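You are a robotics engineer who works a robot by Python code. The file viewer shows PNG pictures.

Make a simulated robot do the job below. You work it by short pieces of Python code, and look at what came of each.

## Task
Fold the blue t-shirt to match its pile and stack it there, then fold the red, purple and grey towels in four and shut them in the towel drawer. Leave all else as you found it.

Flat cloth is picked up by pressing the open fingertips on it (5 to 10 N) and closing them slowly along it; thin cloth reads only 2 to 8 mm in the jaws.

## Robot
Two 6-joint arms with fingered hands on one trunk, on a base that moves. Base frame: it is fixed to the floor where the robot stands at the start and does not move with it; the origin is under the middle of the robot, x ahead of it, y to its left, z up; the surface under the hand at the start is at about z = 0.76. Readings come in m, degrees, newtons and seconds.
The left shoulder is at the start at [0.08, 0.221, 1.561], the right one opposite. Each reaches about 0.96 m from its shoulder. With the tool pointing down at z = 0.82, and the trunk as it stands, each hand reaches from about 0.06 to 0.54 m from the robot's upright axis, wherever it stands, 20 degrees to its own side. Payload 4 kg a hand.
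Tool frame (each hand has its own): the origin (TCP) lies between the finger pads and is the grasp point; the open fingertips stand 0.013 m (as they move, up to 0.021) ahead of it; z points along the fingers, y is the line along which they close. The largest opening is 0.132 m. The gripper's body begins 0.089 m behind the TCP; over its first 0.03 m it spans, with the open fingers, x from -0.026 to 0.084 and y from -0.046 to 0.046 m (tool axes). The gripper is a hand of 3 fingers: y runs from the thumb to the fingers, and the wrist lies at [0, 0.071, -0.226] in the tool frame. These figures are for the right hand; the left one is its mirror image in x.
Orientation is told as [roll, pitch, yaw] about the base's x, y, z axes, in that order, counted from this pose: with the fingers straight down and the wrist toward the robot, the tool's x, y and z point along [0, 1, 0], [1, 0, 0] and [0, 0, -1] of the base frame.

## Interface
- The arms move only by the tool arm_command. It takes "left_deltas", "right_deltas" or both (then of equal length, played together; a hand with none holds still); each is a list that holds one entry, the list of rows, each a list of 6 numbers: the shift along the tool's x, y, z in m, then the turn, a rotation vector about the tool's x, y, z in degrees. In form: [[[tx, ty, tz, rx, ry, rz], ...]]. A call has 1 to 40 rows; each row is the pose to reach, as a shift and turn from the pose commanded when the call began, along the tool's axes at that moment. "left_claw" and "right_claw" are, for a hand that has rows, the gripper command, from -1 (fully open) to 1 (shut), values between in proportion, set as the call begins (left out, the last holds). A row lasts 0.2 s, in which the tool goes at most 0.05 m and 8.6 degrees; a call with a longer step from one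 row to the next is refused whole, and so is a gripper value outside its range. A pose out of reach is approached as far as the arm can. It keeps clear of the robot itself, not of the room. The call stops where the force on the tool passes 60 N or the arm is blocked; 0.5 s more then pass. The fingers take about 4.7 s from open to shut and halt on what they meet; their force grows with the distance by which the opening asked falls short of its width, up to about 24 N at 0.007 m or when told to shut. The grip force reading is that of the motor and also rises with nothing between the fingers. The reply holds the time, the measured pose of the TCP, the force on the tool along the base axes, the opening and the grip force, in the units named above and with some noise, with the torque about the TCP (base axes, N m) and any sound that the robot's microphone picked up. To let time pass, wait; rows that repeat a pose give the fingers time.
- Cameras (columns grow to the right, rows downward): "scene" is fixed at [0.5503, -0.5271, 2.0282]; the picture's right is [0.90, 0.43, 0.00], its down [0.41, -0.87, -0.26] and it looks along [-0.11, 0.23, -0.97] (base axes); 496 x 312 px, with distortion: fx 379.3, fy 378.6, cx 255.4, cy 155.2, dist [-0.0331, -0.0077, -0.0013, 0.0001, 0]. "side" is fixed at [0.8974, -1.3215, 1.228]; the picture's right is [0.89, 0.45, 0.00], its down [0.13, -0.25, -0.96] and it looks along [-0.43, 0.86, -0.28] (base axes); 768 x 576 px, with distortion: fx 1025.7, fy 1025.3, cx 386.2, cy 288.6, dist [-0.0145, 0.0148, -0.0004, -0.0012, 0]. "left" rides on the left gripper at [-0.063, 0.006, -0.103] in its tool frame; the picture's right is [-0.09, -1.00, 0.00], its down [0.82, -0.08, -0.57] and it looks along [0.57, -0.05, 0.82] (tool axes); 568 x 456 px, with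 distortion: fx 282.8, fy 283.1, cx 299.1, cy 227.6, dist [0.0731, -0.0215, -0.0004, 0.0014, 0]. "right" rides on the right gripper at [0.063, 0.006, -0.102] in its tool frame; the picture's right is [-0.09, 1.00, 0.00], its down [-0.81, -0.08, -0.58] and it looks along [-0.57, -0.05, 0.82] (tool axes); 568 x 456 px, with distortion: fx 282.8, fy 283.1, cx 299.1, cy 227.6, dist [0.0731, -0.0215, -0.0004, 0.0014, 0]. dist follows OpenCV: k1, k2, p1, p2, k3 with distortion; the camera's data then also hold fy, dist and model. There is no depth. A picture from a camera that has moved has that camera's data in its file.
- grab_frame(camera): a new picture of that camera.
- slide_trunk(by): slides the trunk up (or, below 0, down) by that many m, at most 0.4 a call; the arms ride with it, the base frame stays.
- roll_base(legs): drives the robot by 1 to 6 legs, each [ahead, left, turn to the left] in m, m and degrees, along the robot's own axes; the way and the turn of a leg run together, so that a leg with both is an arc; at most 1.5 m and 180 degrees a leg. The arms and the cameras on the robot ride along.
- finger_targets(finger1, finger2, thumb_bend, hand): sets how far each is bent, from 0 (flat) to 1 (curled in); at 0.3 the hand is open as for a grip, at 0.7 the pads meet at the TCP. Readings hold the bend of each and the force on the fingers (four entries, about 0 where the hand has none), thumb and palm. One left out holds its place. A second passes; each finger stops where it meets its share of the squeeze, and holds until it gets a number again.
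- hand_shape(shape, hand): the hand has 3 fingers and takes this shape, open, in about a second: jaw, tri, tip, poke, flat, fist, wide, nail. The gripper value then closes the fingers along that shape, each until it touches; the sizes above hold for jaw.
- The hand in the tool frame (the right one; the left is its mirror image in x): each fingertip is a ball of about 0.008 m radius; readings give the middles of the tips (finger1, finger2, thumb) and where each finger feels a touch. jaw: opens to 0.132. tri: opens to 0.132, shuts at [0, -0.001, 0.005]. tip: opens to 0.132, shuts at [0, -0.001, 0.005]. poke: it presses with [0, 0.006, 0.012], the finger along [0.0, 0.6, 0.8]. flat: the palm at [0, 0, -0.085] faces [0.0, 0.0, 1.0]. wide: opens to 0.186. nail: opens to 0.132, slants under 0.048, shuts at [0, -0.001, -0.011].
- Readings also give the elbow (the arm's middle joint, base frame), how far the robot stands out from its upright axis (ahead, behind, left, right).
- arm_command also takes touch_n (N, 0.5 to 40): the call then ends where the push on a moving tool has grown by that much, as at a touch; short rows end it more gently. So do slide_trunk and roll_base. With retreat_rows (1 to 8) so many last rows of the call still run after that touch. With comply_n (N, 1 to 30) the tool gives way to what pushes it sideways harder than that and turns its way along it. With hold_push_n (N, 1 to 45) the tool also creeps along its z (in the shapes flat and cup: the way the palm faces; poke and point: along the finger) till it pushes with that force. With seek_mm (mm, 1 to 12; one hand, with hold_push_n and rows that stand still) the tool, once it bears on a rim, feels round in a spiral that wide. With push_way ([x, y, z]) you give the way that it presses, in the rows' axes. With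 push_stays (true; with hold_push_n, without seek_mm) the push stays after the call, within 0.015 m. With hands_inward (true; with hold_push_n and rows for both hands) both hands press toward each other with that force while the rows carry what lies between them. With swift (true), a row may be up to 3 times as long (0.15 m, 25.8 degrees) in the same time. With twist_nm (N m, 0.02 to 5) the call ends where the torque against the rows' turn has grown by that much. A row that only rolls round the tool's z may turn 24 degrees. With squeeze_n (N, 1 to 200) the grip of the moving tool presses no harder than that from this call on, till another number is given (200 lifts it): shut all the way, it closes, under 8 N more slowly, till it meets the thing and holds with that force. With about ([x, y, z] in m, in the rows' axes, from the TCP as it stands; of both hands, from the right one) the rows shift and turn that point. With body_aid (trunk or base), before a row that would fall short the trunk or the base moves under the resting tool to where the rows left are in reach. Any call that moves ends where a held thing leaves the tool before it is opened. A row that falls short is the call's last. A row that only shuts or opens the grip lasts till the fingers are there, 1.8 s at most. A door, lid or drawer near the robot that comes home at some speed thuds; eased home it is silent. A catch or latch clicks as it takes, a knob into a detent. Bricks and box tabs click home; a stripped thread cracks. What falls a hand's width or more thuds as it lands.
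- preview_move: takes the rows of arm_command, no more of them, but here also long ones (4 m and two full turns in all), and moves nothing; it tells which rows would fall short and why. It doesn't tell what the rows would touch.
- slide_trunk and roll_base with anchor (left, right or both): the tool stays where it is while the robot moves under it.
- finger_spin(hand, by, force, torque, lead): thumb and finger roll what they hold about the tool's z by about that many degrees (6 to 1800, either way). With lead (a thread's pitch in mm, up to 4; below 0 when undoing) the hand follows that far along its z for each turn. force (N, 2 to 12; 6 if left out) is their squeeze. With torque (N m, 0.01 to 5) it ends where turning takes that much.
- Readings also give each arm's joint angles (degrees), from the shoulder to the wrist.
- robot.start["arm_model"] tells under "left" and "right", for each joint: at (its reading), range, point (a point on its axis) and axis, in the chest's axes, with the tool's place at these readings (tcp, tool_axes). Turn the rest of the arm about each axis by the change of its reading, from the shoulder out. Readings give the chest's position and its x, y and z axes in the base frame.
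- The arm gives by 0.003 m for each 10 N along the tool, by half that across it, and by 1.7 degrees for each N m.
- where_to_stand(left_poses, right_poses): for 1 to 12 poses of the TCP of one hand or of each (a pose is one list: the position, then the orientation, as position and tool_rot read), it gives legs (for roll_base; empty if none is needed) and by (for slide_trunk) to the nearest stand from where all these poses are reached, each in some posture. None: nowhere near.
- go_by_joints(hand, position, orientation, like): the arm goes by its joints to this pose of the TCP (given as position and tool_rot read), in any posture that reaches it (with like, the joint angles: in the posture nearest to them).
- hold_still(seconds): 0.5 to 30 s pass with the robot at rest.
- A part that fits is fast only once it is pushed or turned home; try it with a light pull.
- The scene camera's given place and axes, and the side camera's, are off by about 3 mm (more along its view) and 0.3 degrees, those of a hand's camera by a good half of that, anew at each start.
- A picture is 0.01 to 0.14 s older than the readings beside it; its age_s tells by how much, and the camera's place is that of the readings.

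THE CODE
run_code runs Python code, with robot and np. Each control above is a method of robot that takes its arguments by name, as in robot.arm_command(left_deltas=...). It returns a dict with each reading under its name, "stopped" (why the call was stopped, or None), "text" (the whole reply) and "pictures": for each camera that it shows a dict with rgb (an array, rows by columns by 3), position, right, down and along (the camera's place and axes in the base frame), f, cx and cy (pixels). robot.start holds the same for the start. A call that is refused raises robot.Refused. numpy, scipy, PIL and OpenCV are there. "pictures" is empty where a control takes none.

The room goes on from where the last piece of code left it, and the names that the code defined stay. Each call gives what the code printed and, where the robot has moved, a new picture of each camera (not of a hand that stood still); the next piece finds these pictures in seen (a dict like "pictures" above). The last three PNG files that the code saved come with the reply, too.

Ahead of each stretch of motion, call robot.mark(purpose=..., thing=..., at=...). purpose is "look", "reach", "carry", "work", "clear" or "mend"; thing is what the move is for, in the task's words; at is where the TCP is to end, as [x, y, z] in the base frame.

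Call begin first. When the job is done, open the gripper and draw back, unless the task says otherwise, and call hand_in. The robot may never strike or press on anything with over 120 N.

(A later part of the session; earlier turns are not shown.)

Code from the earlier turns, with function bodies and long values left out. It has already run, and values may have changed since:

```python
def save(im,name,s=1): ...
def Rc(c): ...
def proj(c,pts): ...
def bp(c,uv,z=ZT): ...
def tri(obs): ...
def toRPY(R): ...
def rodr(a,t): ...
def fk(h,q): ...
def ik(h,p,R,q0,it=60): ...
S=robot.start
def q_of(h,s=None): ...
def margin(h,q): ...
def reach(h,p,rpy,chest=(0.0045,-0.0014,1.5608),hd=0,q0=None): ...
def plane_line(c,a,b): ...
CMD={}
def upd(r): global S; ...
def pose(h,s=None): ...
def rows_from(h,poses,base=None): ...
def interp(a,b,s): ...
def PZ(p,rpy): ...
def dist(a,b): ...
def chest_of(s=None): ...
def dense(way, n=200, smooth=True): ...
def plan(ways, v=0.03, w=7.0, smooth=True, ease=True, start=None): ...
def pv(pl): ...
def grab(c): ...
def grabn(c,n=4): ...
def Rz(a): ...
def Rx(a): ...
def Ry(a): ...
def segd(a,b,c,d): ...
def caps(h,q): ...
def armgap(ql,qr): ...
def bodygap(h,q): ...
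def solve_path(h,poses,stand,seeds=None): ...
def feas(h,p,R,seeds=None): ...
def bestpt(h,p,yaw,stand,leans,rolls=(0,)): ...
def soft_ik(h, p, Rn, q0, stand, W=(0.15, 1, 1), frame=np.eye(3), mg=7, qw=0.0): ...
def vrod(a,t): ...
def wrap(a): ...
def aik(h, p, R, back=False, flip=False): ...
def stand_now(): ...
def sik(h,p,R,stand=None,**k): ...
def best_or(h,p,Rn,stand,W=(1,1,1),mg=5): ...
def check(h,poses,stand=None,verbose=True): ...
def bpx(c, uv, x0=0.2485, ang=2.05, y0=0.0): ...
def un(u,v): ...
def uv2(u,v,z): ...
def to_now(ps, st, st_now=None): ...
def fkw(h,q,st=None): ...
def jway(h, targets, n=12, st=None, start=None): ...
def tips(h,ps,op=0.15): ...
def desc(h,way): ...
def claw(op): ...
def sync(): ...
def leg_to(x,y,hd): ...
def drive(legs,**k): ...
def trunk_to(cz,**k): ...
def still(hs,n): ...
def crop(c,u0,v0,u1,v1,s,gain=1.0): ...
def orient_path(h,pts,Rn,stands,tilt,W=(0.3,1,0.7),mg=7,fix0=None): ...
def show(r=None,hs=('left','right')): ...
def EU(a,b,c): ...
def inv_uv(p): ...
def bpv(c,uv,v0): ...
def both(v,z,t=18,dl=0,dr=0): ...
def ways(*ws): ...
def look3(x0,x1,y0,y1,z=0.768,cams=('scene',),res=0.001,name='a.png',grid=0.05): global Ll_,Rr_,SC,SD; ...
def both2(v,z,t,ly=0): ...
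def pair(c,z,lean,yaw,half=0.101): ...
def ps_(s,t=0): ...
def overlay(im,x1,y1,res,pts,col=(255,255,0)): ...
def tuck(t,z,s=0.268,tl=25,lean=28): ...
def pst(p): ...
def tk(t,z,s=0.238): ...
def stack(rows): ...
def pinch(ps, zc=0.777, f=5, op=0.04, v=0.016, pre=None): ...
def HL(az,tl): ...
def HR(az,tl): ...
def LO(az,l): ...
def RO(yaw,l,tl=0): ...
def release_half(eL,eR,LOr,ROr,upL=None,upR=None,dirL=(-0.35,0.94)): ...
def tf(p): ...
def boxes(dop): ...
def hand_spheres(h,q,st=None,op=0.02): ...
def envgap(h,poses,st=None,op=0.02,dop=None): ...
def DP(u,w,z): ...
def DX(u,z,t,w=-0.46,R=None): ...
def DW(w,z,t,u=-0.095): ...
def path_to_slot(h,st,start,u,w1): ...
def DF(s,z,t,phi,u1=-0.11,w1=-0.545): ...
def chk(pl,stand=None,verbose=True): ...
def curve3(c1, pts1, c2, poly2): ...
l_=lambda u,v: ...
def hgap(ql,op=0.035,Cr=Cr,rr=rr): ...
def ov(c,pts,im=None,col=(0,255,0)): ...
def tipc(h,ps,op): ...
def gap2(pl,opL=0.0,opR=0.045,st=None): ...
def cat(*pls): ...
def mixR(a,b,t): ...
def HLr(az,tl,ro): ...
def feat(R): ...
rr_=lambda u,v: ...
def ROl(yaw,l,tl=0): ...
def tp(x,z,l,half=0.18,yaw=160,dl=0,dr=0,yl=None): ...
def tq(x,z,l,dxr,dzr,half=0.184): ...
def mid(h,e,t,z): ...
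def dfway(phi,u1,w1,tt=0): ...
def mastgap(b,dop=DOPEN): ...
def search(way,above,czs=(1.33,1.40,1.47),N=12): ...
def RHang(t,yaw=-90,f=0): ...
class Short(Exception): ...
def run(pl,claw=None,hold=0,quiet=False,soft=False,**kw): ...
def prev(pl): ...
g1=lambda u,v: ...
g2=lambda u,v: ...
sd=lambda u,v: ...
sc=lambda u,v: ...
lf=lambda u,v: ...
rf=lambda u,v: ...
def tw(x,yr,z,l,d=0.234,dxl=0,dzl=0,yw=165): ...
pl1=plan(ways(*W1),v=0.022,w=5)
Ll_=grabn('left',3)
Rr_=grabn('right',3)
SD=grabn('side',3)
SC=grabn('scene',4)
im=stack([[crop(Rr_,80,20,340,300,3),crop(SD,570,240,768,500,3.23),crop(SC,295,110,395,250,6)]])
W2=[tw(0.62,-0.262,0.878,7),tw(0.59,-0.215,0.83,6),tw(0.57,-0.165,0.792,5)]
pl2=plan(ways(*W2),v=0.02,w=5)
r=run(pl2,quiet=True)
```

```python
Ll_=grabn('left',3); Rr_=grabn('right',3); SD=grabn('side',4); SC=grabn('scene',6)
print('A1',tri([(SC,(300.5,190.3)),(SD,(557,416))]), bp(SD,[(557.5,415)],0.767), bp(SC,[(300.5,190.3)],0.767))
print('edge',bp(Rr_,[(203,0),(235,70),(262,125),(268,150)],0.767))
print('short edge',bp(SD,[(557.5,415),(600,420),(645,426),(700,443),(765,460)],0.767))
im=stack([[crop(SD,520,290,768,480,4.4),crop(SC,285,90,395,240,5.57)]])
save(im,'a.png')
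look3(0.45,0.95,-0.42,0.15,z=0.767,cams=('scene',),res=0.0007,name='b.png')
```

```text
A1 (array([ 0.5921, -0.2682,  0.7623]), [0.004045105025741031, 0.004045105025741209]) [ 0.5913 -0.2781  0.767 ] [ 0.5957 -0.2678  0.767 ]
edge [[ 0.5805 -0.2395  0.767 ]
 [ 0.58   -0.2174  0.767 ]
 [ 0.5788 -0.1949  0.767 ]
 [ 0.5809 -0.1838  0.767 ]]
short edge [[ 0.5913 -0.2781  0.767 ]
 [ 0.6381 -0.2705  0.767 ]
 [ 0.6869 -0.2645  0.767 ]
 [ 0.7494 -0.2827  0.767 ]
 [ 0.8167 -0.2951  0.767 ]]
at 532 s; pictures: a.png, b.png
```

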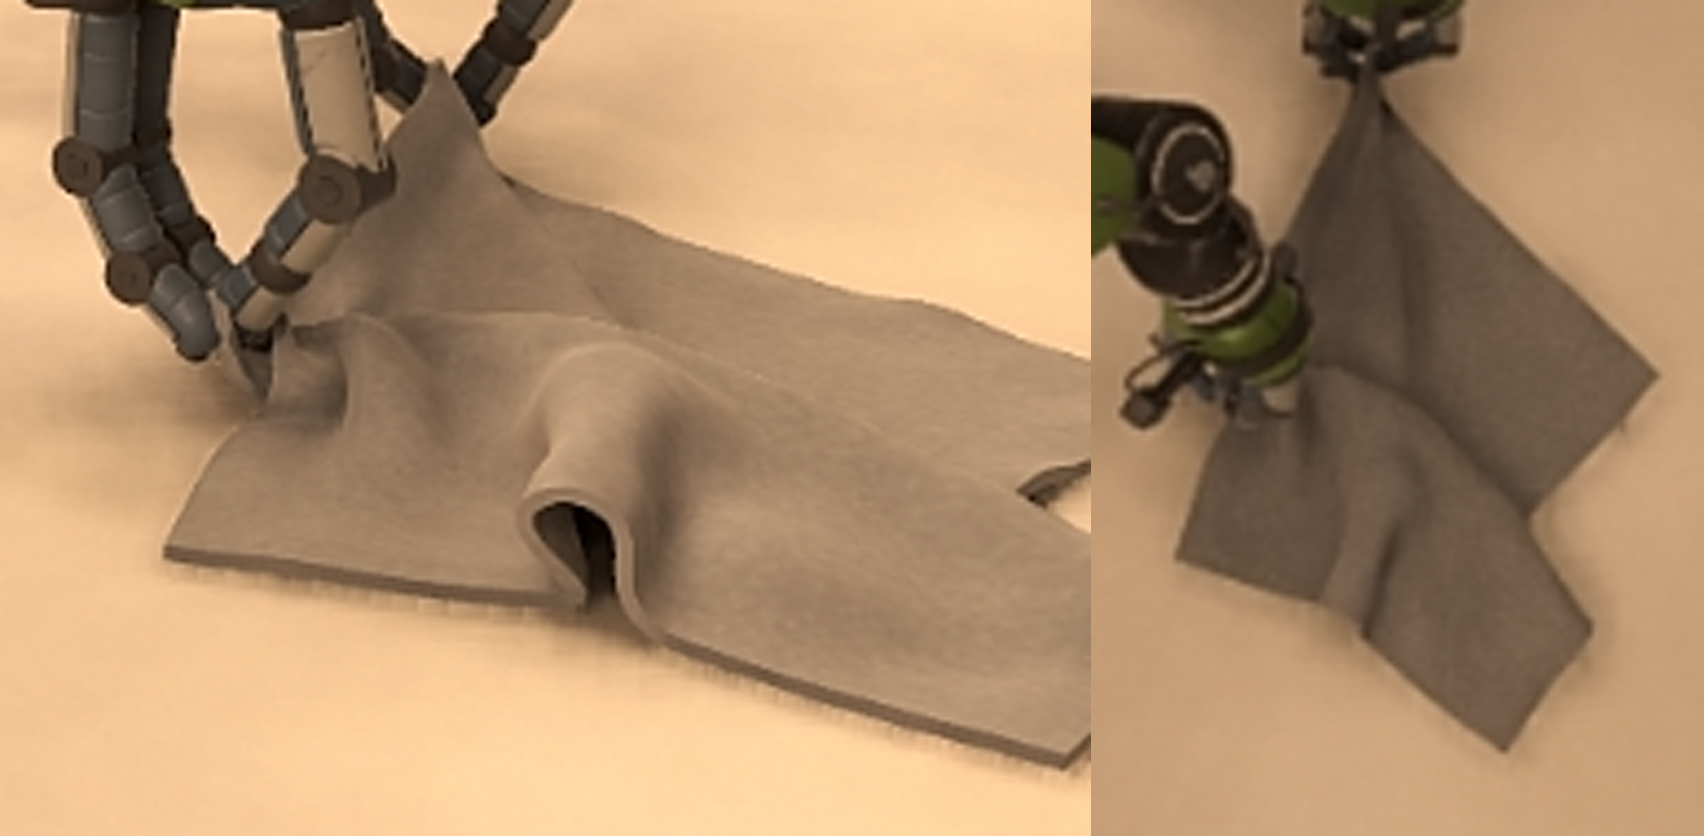

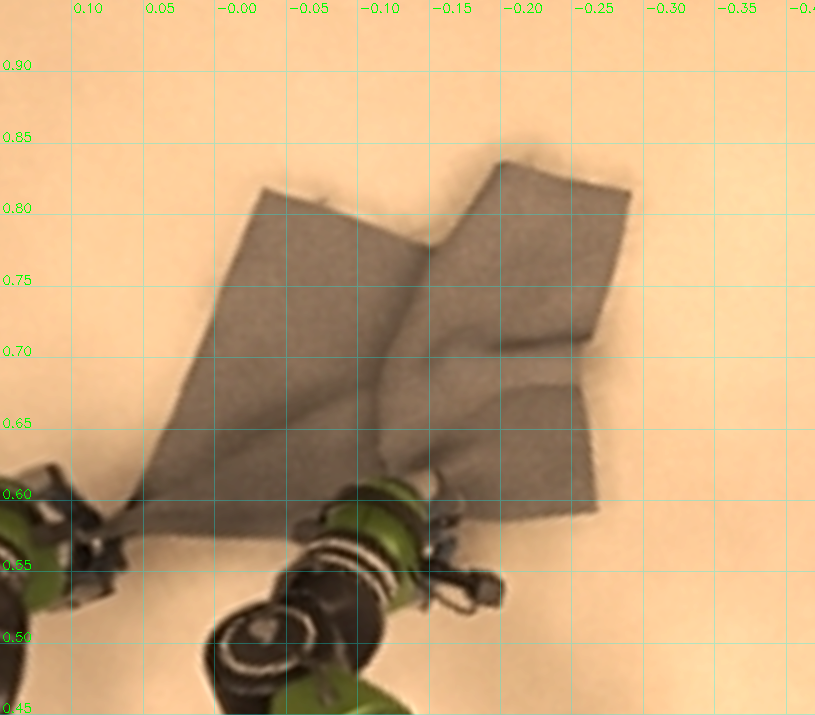

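```python
p,R=CMD['right']; Rp=RO(178,0)
pl=cat(still(['right'],2),plan({'right':[(p+[0,0,0.008],R),(p+[0.004,-0.008,0.035],mixR(R,Rp,0.2)),(np.array([0.592,-0.215,0.835]),mixR(R,Rp,0.7)),(np.array([0.609,-0.248,0.812]),Rp)]},v=0.016,w=5))
print(chk(pl)); prev(pl)
robot.mark(purpose='reach',thing='grey towel, free corner',at=[0.609,-0.248,0.777])
r=run(pl,claw={'right':claw(0.034)},quiet=True); show(r)
look3(0.53,0.72,-0.33,-0.14,z=0.767,cams=('scene','right','side'),res=0.0004,name='b.png',grid=0.02)
```

```text
right margin 44.0 (row 0/12) jump 6.4 body 0.12 worst q [-53.  -5.  66. -53. -55. -81.] end [ -30.  -11.   77.  -35.  -37. -124.]
  arm gap 0.057 body 0.117 first step 1
True
preview: every row is in reach
right fingertips at the last pose, as now bent (base frame): [[0.605, -0.259, 0.807], [0.602, -0.235, 0.808], [0.613, -0.248, 0.81]]
t 535.3 stopped  base [0.2237, -0.1641, 0.9] cz 1.5826
  left [0.5694, 0.07, 0.7925] [1.2, 4.9, -164.9] F [1.2, -0.1, 0.4] T [-0.04, 0.15, 0.0] open 0.0 gf 24.6 q [-3, -21, 80, -37, -19, -132]
  right [0.6094, -0.2477, 0.8126] [0.0, -0.1, 177.9] F [-0.1, -0.8, 1.1] T [0.13, 0.01, 0.03] open 0.0347 gf 0.1 q [-31, -11, 78, -36, -38, -123]
at 535 s; pictures: scene, right, side, b.png
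```

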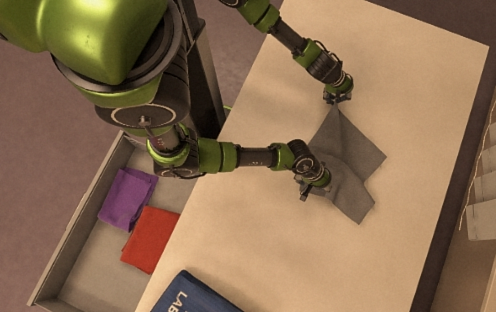

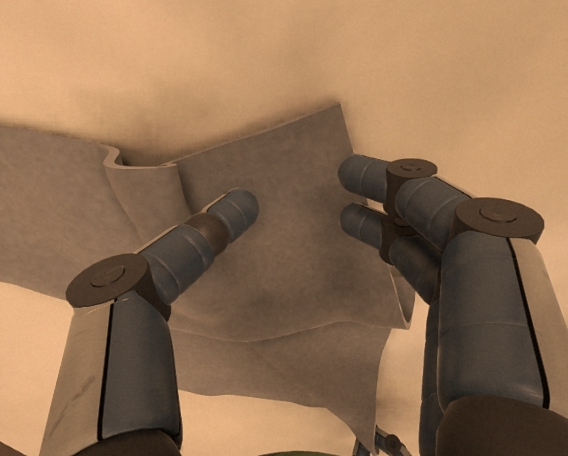

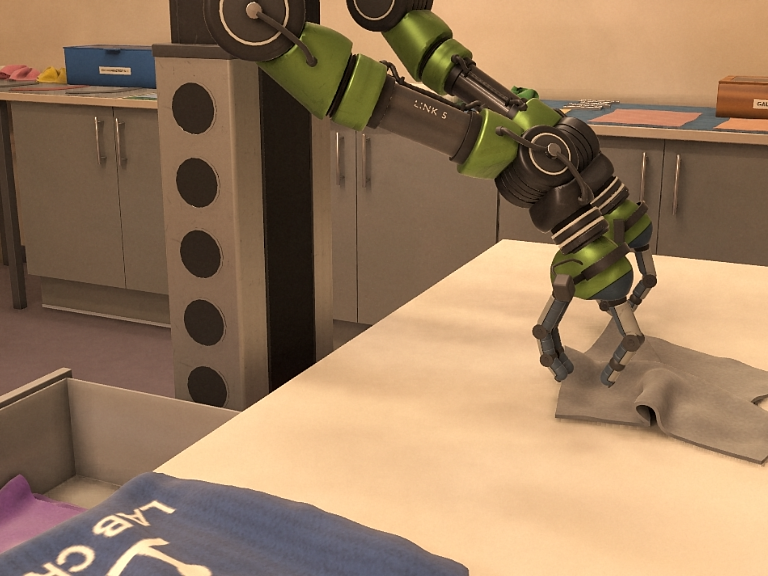

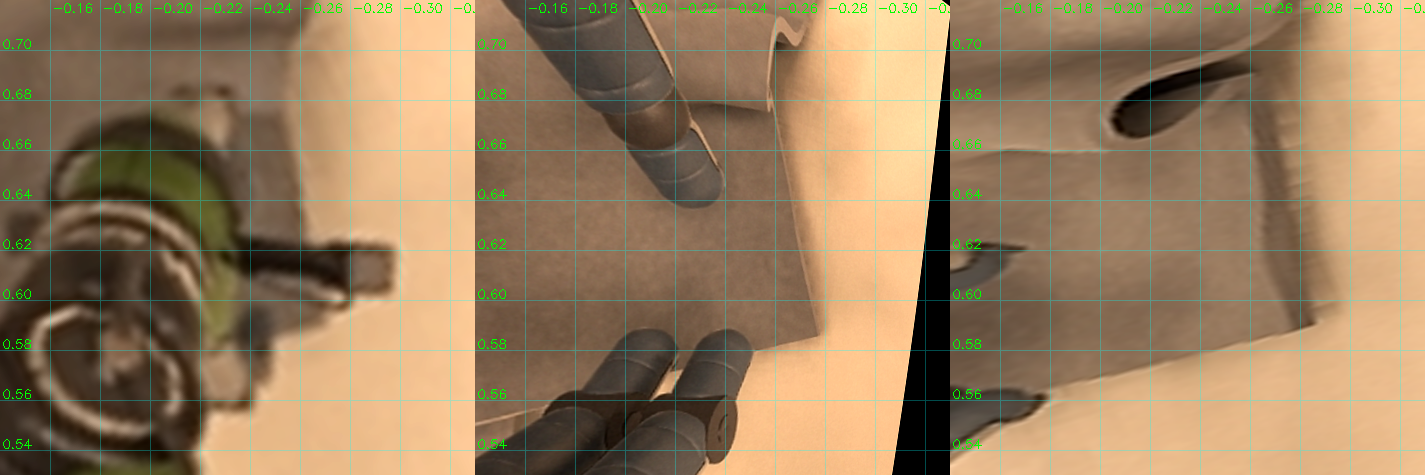

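```python
robot.mark(purpose='reach',thing='grey towel, free corner',at=[0.608,-0.249,0.776])
r=pinch({'right':(np.array([0.608,-0.249]),Rp)},zc=0.7775,f=6,op=0.035)
print(S['right_fingertips'])
Rr_=grabn('right',3); SD=grabn('side',3)
save(stack([[crop(Rr_,180,80,420,300,3.6),crop(SD,520,330,680,450,6.6)]]),'a.png')
```

```text
t 538.3 stopped  base [0.2237, -0.1641, 0.9] cz 1.5827
  right [0.6092, -0.2484, 0.7771] [0.0, 0.0, 177.9] F [-0.8, -1.5, 5.2] T [0.18, 0.01, 0.04] open 0.0339 gf 0.0 q [-31, -8, 68, -42, -32, -116]
t 542.2 stopped  base [0.2237, -0.1641, 0.9] cz 1.5826
  right [0.6096, -0.2479, 0.7771] [0.1, 0.0, 177.9] F [-0.6, -2.4, 5.3] T [0.26, 0.01, 0.06] open 0.0 gf 24.1 q [-31, -8, 68, -42, -32, -116]
[[0.0121, 0.0043, 0.0058], [-0.0116, 0.0056, 0.005], [-0.0006, -0.0122, 0.0038]]
at 542 s; pictures: scene, right, side, a.png
```

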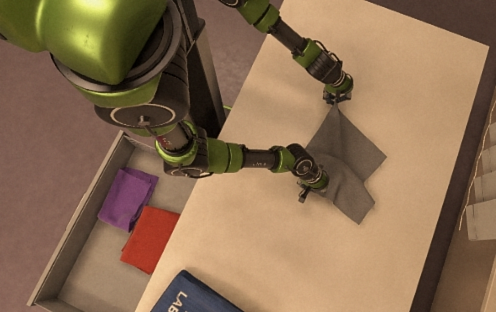

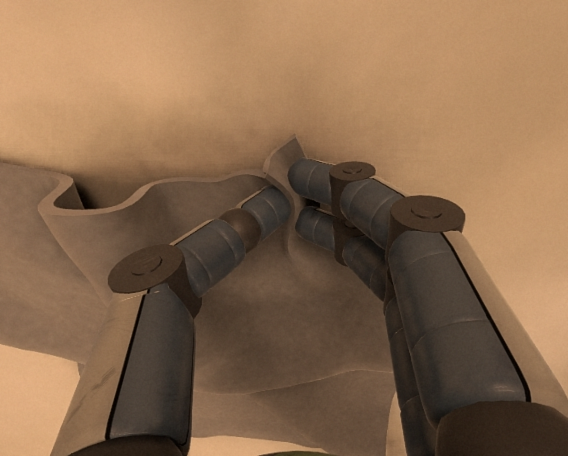

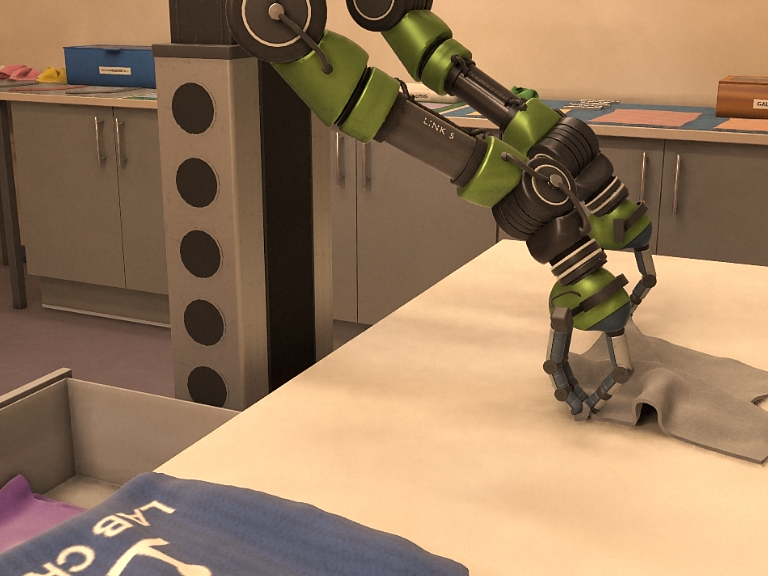

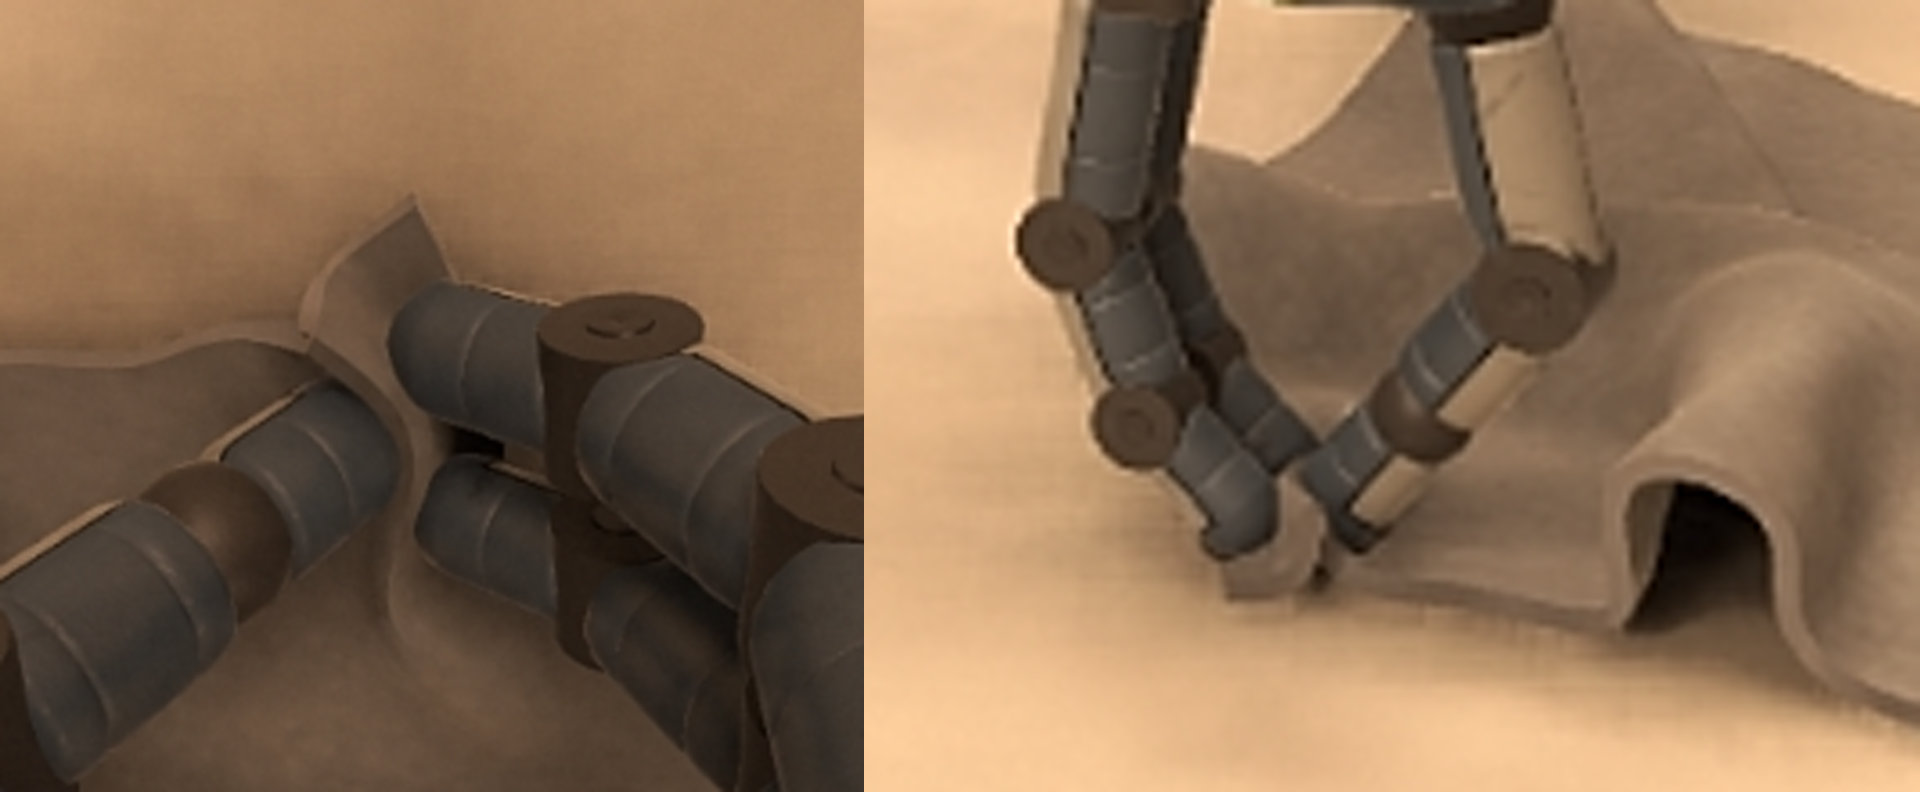

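```python
yc=-0.15
def tg(x,z,l,dxr,dzr,half=0.174,yl=165,yr=165,y=None):
    y=yc if y is None else y
    return {'left':(np.array([x,y+half,z]),ROl(yl,l)),'right':(np.array([x+dxr,y-half,z+dzr]),RO(yr,l))}
pl_,Rl_=CMD['left']; pr_,Rr0=pose('right')
w0={'left':(pl_+[0.008,0,0.03],Rl_),'right':(pr_+[0.002,-0.002,0.03],Rr0)}
WA=[w0,tg(0.64,0.91,9,0.015,-0.022,half=0.169,yr=171,y=-0.11),tg(0.72,1.01,15,0.005,-0.028,half=0.172,y=-0.138),tg(0.77,1.08,18,0,-0.03,half=0.173)]
plA=plan(ways(*WA),v=0.025,w=5)
print(chk(plA)); prev(plA)
robot.mark(purpose='work',thing='grey towel',at=[0.77,-0.323,1.05])
r=run(plA,quiet=True); show(r); print(S['left_fingertips'],S['right_fingertips'])
```

```text
left margin 21.9 (row 15/16) jump 5.2 body 0.08 worst q [ -10.   -6.  113.  -22.  -54. -150.] end [ -10.   -6.  113.  -22.  -54. -150.]
right margin 29.4 (row 15/16) jump 6.4 body 0.11 worst q [ -13.   -7.  109.  -27.  -51. -143.] end [ -13.   -7.  109.  -27.  -51. -143.]
  arm gap 0.129 body 0.077 first step 3
True
preview: every row is in reach
left fingertips at the last pose, as now bent (base frame): [[0.761, 0.034, 1.071], [0.769, 0.011, 1.075], [0.779, 0.026, 1.078]]
right fingertips at the last pose, as now bent (base frame): [[0.764, -0.334, 1.042], [0.769, -0.311, 1.045], [0.781, -0.327, 1.05]]
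t 546.4 stopped  base [0.2237, -0.1641, 0.9] cz 1.5826
  left [0.7701, 0.024, 1.0799] [4.8, 17.1, -164.2] F [1.1, -0.6, -0.7] T [0.06, 0.13, 0.03] open 0.0 gf 23.8 q [-10, -7, 114, -21, -54, -150]
  right [0.7698, -0.3242, 1.0496] [-4.7, 17.1, 164.4] F [-0.4, -0.2, 0.0] T [0.04, 0.01, 0.01] open 0.0 gf 24.2 q [-13, -7, 110, -27, -51, -143]
[[-0.0121, 0.0079, 0.0051], [0.012, 0.0048, 0.0045], [0.0, -0.0088, 0.0048]] [[0.0121, 0.0043, 0.0058], [-0.0123, 0.0037, 0.0049], [-0.0006, -0.0122, 0.0038]]
at 546 s; pictures: scene, right, left, side
```

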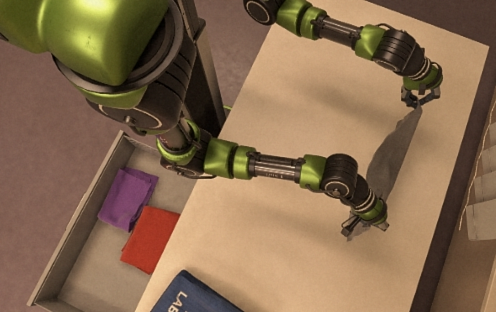

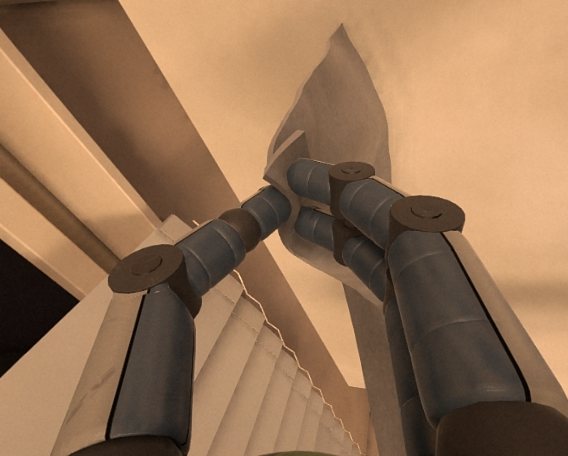

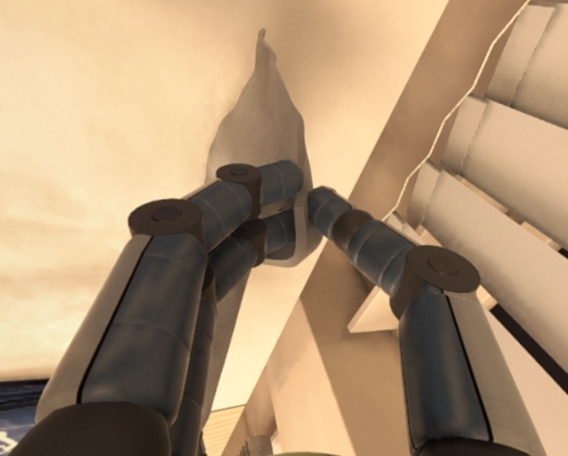

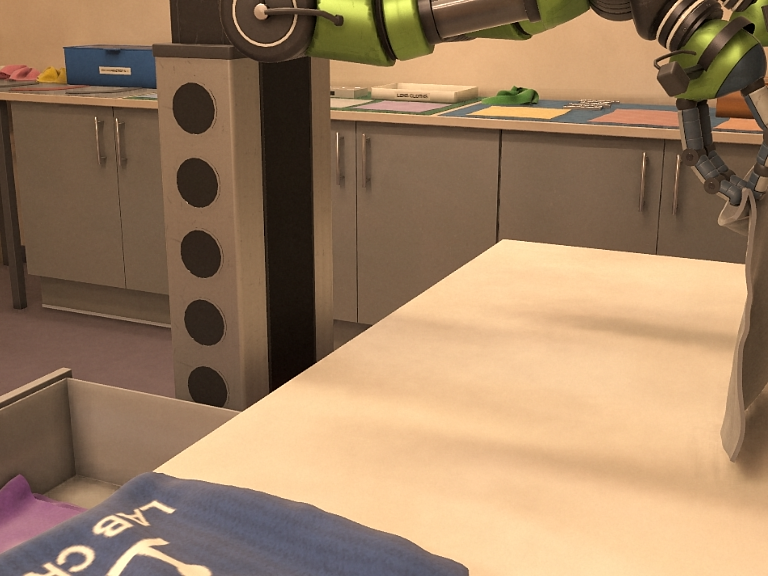

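```python
Ll_=grabn('left',3); Rr_=grabn('right',3); SD=grabn('side',3); SC=grabn('scene',6)
print('B1',tri([(Rr_,(342,23)),(SD,(733,462))]))
im=stack([[crop(Rr_,250,0,430,456,2),crop(Ll_,180,0,360,456,2),crop(SD,688,170,768,480,2.94),crop(SC,340,80,440,250,5.36)]])
save(im,'a.png')
for z in (0.78,0.79,0.8,0.81): 
    X=bp(Ll_,[(262,29)],z); print(X, proj(SC,X), proj(Rr_,X), proj(SD,X))
```

```text
B1 (array([ 0.791 , -0.3665,  0.79  ]), [0.002727554480122823, 0.0027275544801227893])
[0.8045 0.063  0.78  ] [[393.5738 129.8695]] [[394.2749 292.5882]] [[791.4038 342.5571]]
[0.8023 0.0635 0.79  ] [[394.037  128.5464]] [[395.3693 297.1332]] [[790.5129 335.0473]]
[0.8   0.064 0.8  ] [[394.5067 127.2045]] [[396.5013 301.8236]] [[789.6197 327.5215]]
[0.7978 0.0646 0.81  ] [[394.9829 125.8434]] [[397.6729 306.6668]] [[788.7239 319.9798]]
at 550 s; pictures: a.png
```

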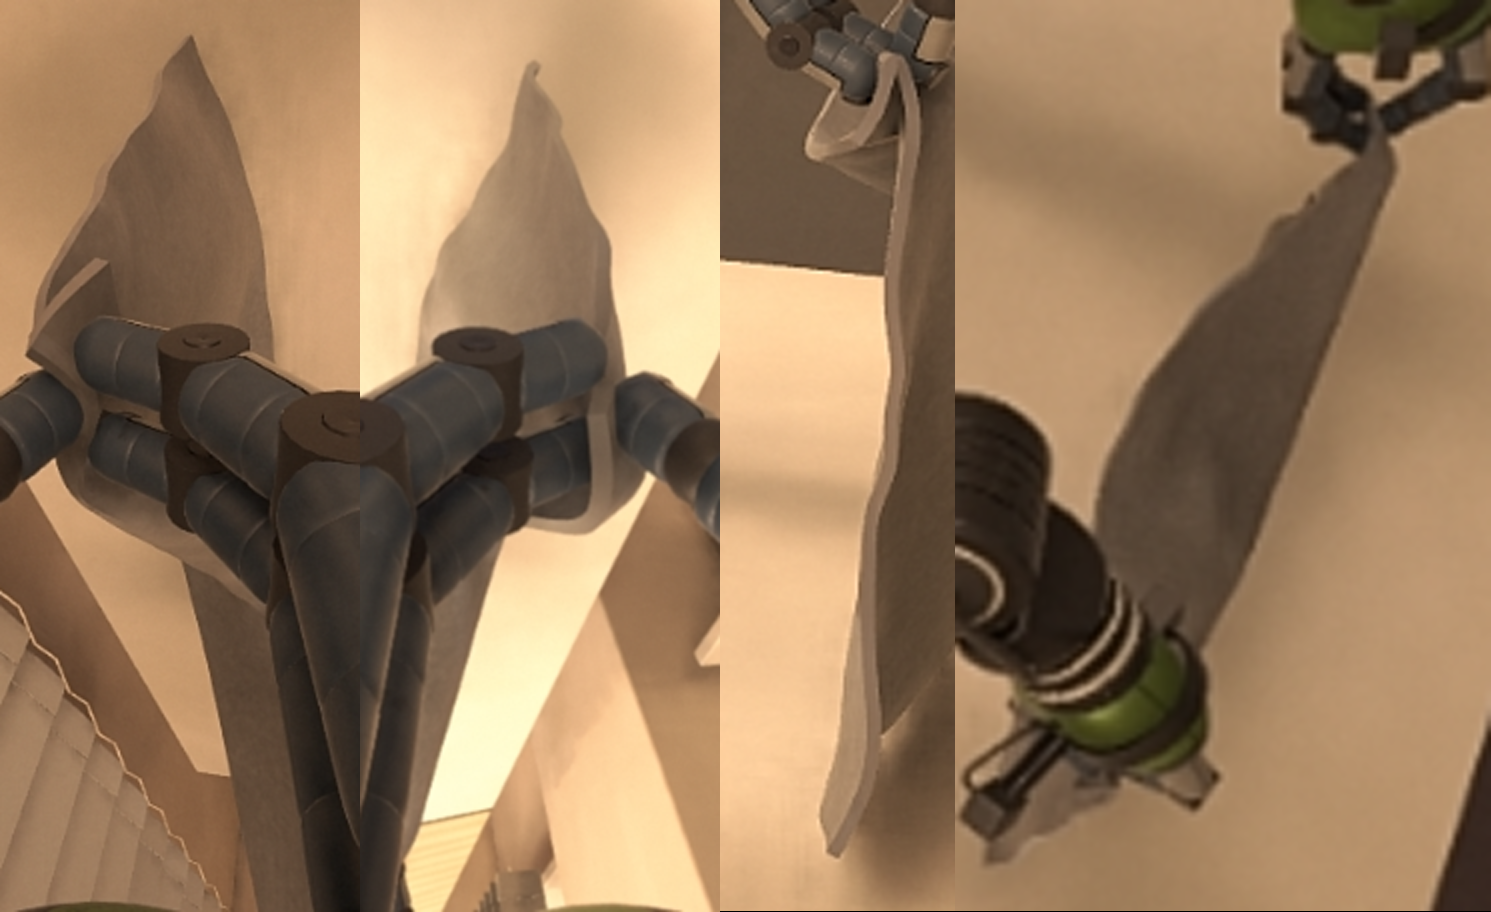

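```python
plB=plan(ways(tg(0.77,1.078,18,0,-0.03,half=0.192)),v=0.006,w=5)
print(chk(plB))
robot.mark(purpose='work',thing='grey towel',at=[0.77,-0.342,1.048])
r=run(plB,quiet=True); show(r); print(S['left_fingertips'],S['right_fingertips'])
Ll_=grabn('left',3); Rr_=grabn('right',3); SD=grabn('side',3); SC=grabn('scene',6)
im=stack([[crop(Rr_,250,0,430,456,2),crop(Ll_,180,0,360,456,2),crop(SD,688,170,768,480,2.94),crop(SC,340,80,440,250,5.36)]])
save(im,'a.png')
```

```text
left margin 18.5 (row 4/5) jump 0.9 body 0.12 worst q [  -7.   -7.  114.  -19.  -52. -154.] end [  -7.   -7.  114.  -19.  -52. -154.]
right margin 26.0 (row 4/5) jump 0.9 body 0.12 worst q [  -9.   -8.  110.  -24.  -49. -146.] end [  -9.   -8.  110.  -24.  -49. -146.]
  arm gap 0.134 body 0.117 first step 1
True
t 551.0 stopped  base [0.2237, -0.1641, 0.9] cz 1.5826
  left [0.7701, 0.0429, 1.0783] [4.8, 17.1, -164.2] F [1.0, -0.8, -0.2] T [0.09, 0.13, 0.02] open 0.0 gf 24.0 q [-6, -7, 115, -18, -53, -154]
  right [0.7692, -0.3425, 1.0483] [-4.7, 17.1, 164.5] F [0.6, 0.2, 0.4] T [0.0, 0.17, -0.02] open 0.0 gf 24.2 q [-10, -8, 111, -24, -50, -146]
[[-0.0121, 0.0079, 0.0051], [0.012, 0.0048, 0.0045], [0.0, -0.0088, 0.0048]] [[0.0121, 0.0043, 0.0058], [-0.0123, 0.0037, 0.0049], [-0.0006, -0.0122, 0.0038]]
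at 551 s; pictures: scene, right, left, side, a.png
```

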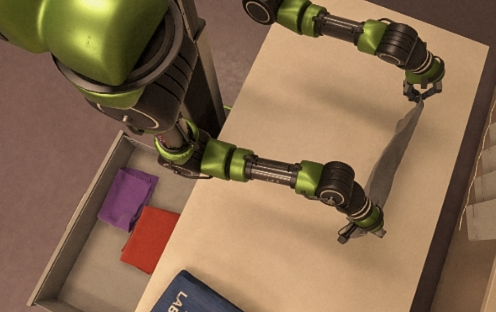

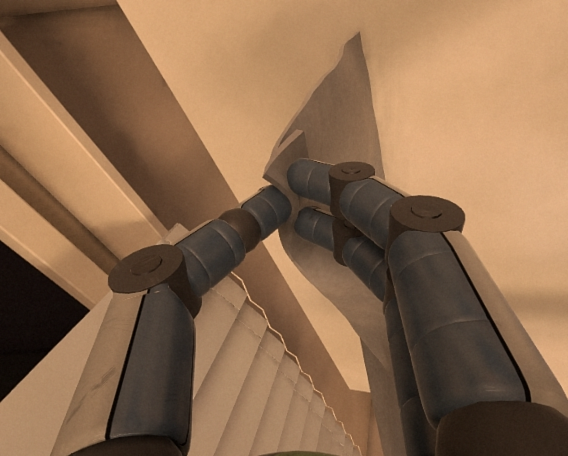

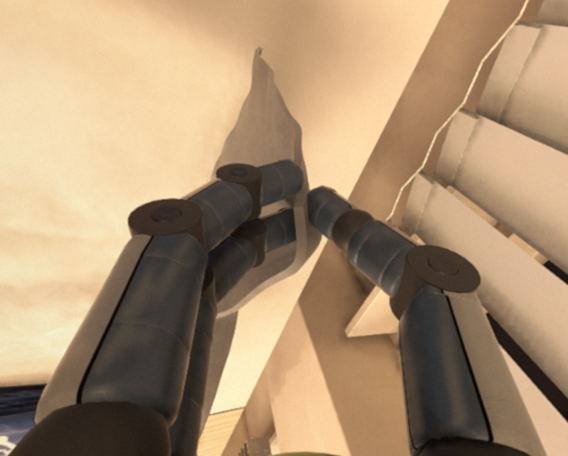

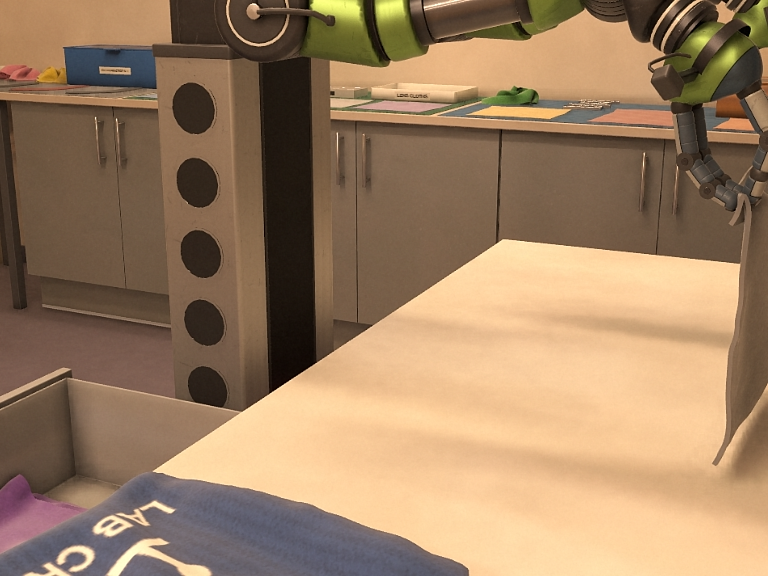

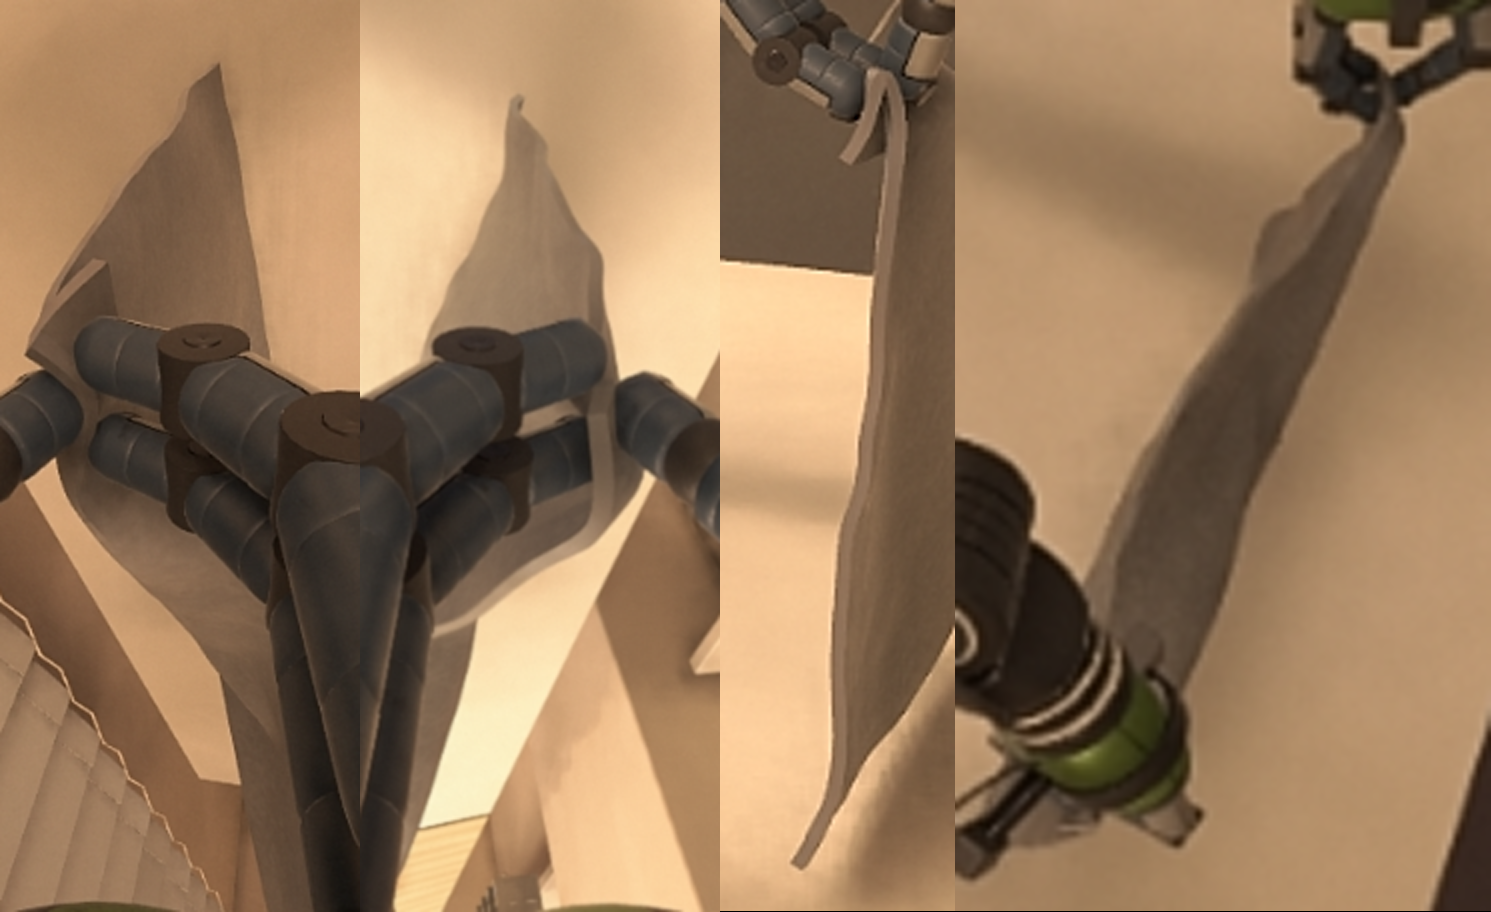

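```python
WB=[tg(0.757,1.05,15,0.0,-0.03,half=0.194),tg(0.68,0.99,10,0.008,-0.029,half=0.195),tg(0.585,0.908,5,0.008,-0.028,half=0.195)]
plB=plan(ways(*WB),v=0.022,w=5)
print(chk(plB)); prev(plB)
robot.mark(purpose='work',thing='grey towel, first fold',at=[0.593,-0.345,0.88])
r=run(plB,quiet=True); show(r); print(S['left_fingertips'],S['right_fingertips'])
look3(0.5,0.9,-0.43,0.13,z=0.766,cams=('scene',),res=0.0006,name='b.png',grid=0.05)
```

```text
left margin 18.2 (row 0/13) jump 2.3 body 0.09 worst q [  -7.   -7.  113.  -18.  -53. -154.] end [ -10.  -26.  105.  -26.  -39. -141.]
right margin 25.6 (row 0/13) jump 2.5 body 0.09 worst q [  -9.   -8.  109.  -24.  -49. -146.] end [ -15.  -24.   99.  -34.  -39. -129.]
  arm gap 0.167 body 0.086 first step 2
True
preview: every row is in reach
left fingertips at the last pose, as now bent (base frame): [[0.574, 0.055, 0.902], [0.583, 0.033, 0.903], [0.594, 0.048, 0.904]]
right fingertips at the last pose, as now bent (base frame): [[0.586, -0.356, 0.873], [0.592, -0.333, 0.875], [0.604, -0.349, 0.877]]
t 554.4 stopped  base [0.2237, -0.1641, 0.9] cz 1.5826
  left [0.5844, 0.046, 0.9092] [1.3, 4.9, -164.8] F [1.2, 0.7, 0.4] T [-0.13, 0.18, -0.04] open 0.0 gf 23.8 q [-10, -27, 106, -26, -39, -141]
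  right [0.5914, -0.3461, 0.8798] [-1.2, 4.9, 165.2] F [0.2, -1.1, 0.5] T [0.21, 0.06, 0.06] open 0.0 gf 24.0 q [-16, -24, 99, -34, -39, -128]
[[-0.0121, 0.0079, 0.0051], [0.012, 0.0048, 0.0045], [0.0, -0.0088, 0.0048]] [[0.0121, 0.0043, 0.0058], [-0.0121, 0.0053, 0.0049], [0.0, -0.011, 0.0041]]
at 555 s; pictures: scene, right, left, side, b.png
```

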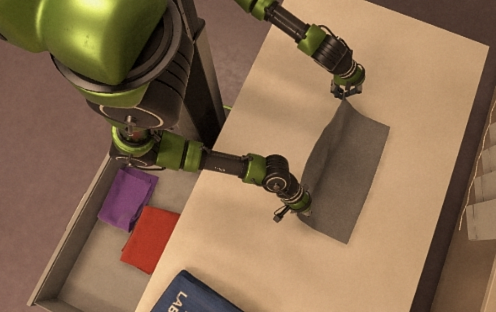

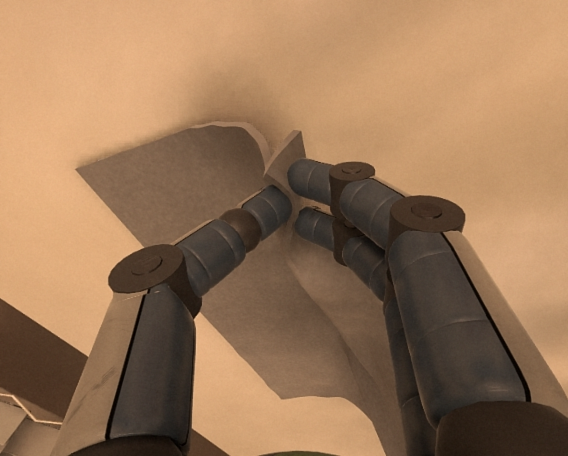

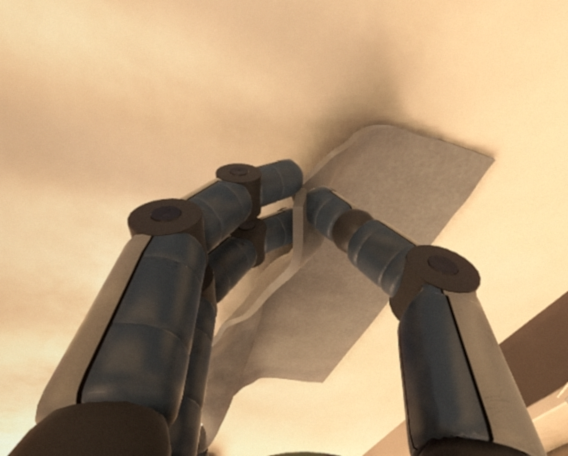

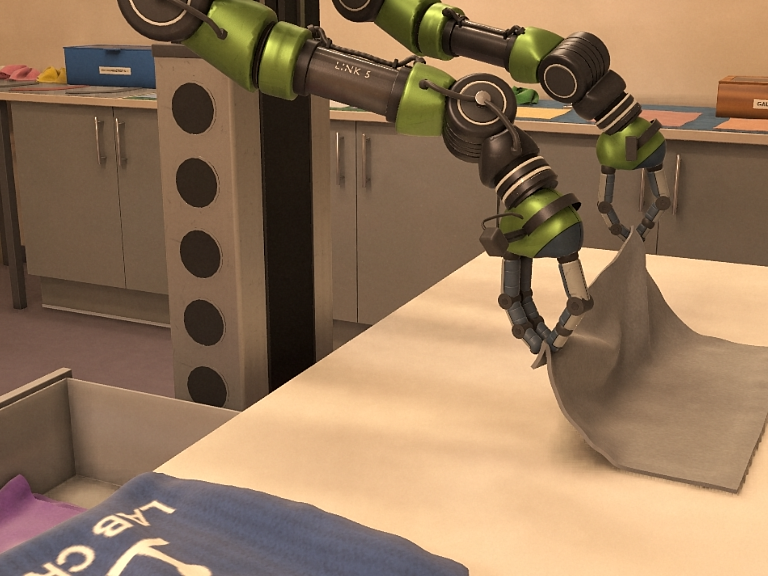

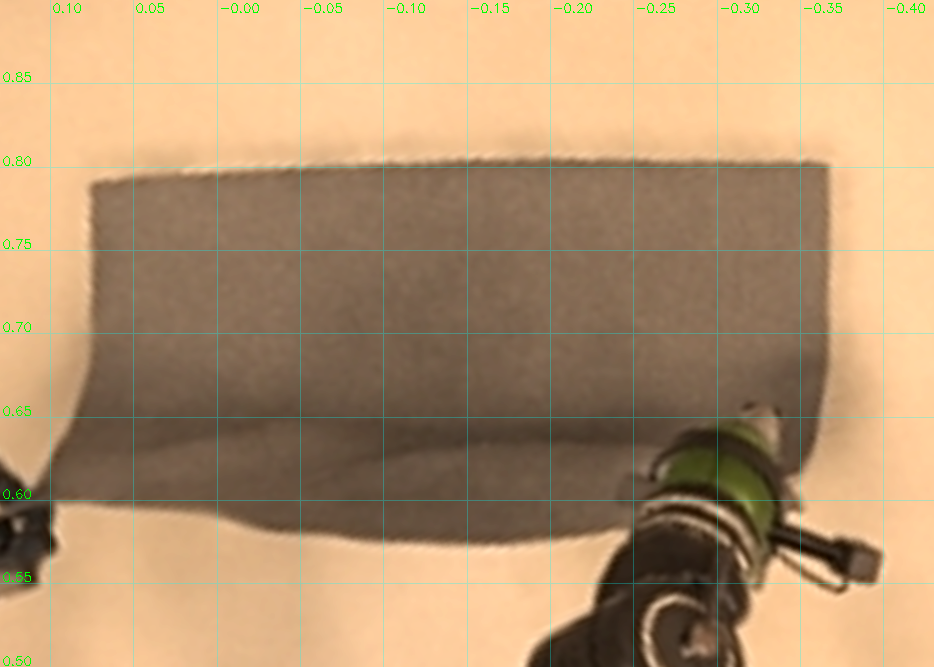

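```python
Ll_=grabn('left',3); Rr_=grabn('right',3); SD=grabn('side',3)
print('B1',tri([(Rr_,(76.5,168)),(SD,(738,490))]),bp(Rr_,[(76.5,168)],0.766), bp(Ll_,[(322,381)],0.766))
print('C1',bp(Ll_,[(494.5,159)],0.766),bp(Rr_,[(282,399)],0.766), tri([(Ll_,(494.5,159)),(Rr_,(282,399))]))
print('A1 tip',tri([(Rr_,(299,131)),(SD,(533,366))]), pose('right')[0])
im=stack([[crop(Rr_,200,100,400,420,2.8),crop(Ll_,180,110,380,430,2.8),crop(SD,490,200,700,480,3.2)]])
save(im,'a.png')
```

```text
B1 (array([ 0.8   , -0.3724,  0.7633]), [0.00240021762277608, 0.0024002176227757633]) [ 0.7939 -0.374   0.766 ] [ 0.7961 -0.367   0.766 ]
C1 [0.7854 0.0711 0.766 ] [0.7832 0.0676 0.766 ] (array([0.7854, 0.071 , 0.765 ]), [0.0007615127412191851, 0.0007615127412189611])
A1 tip (array([ 0.5868, -0.3685,  0.8549]), [0.0025062238622395147, 0.00250622386223964]) [ 0.5914 -0.3461  0.8798]
at 555 s; pictures: a.png
```

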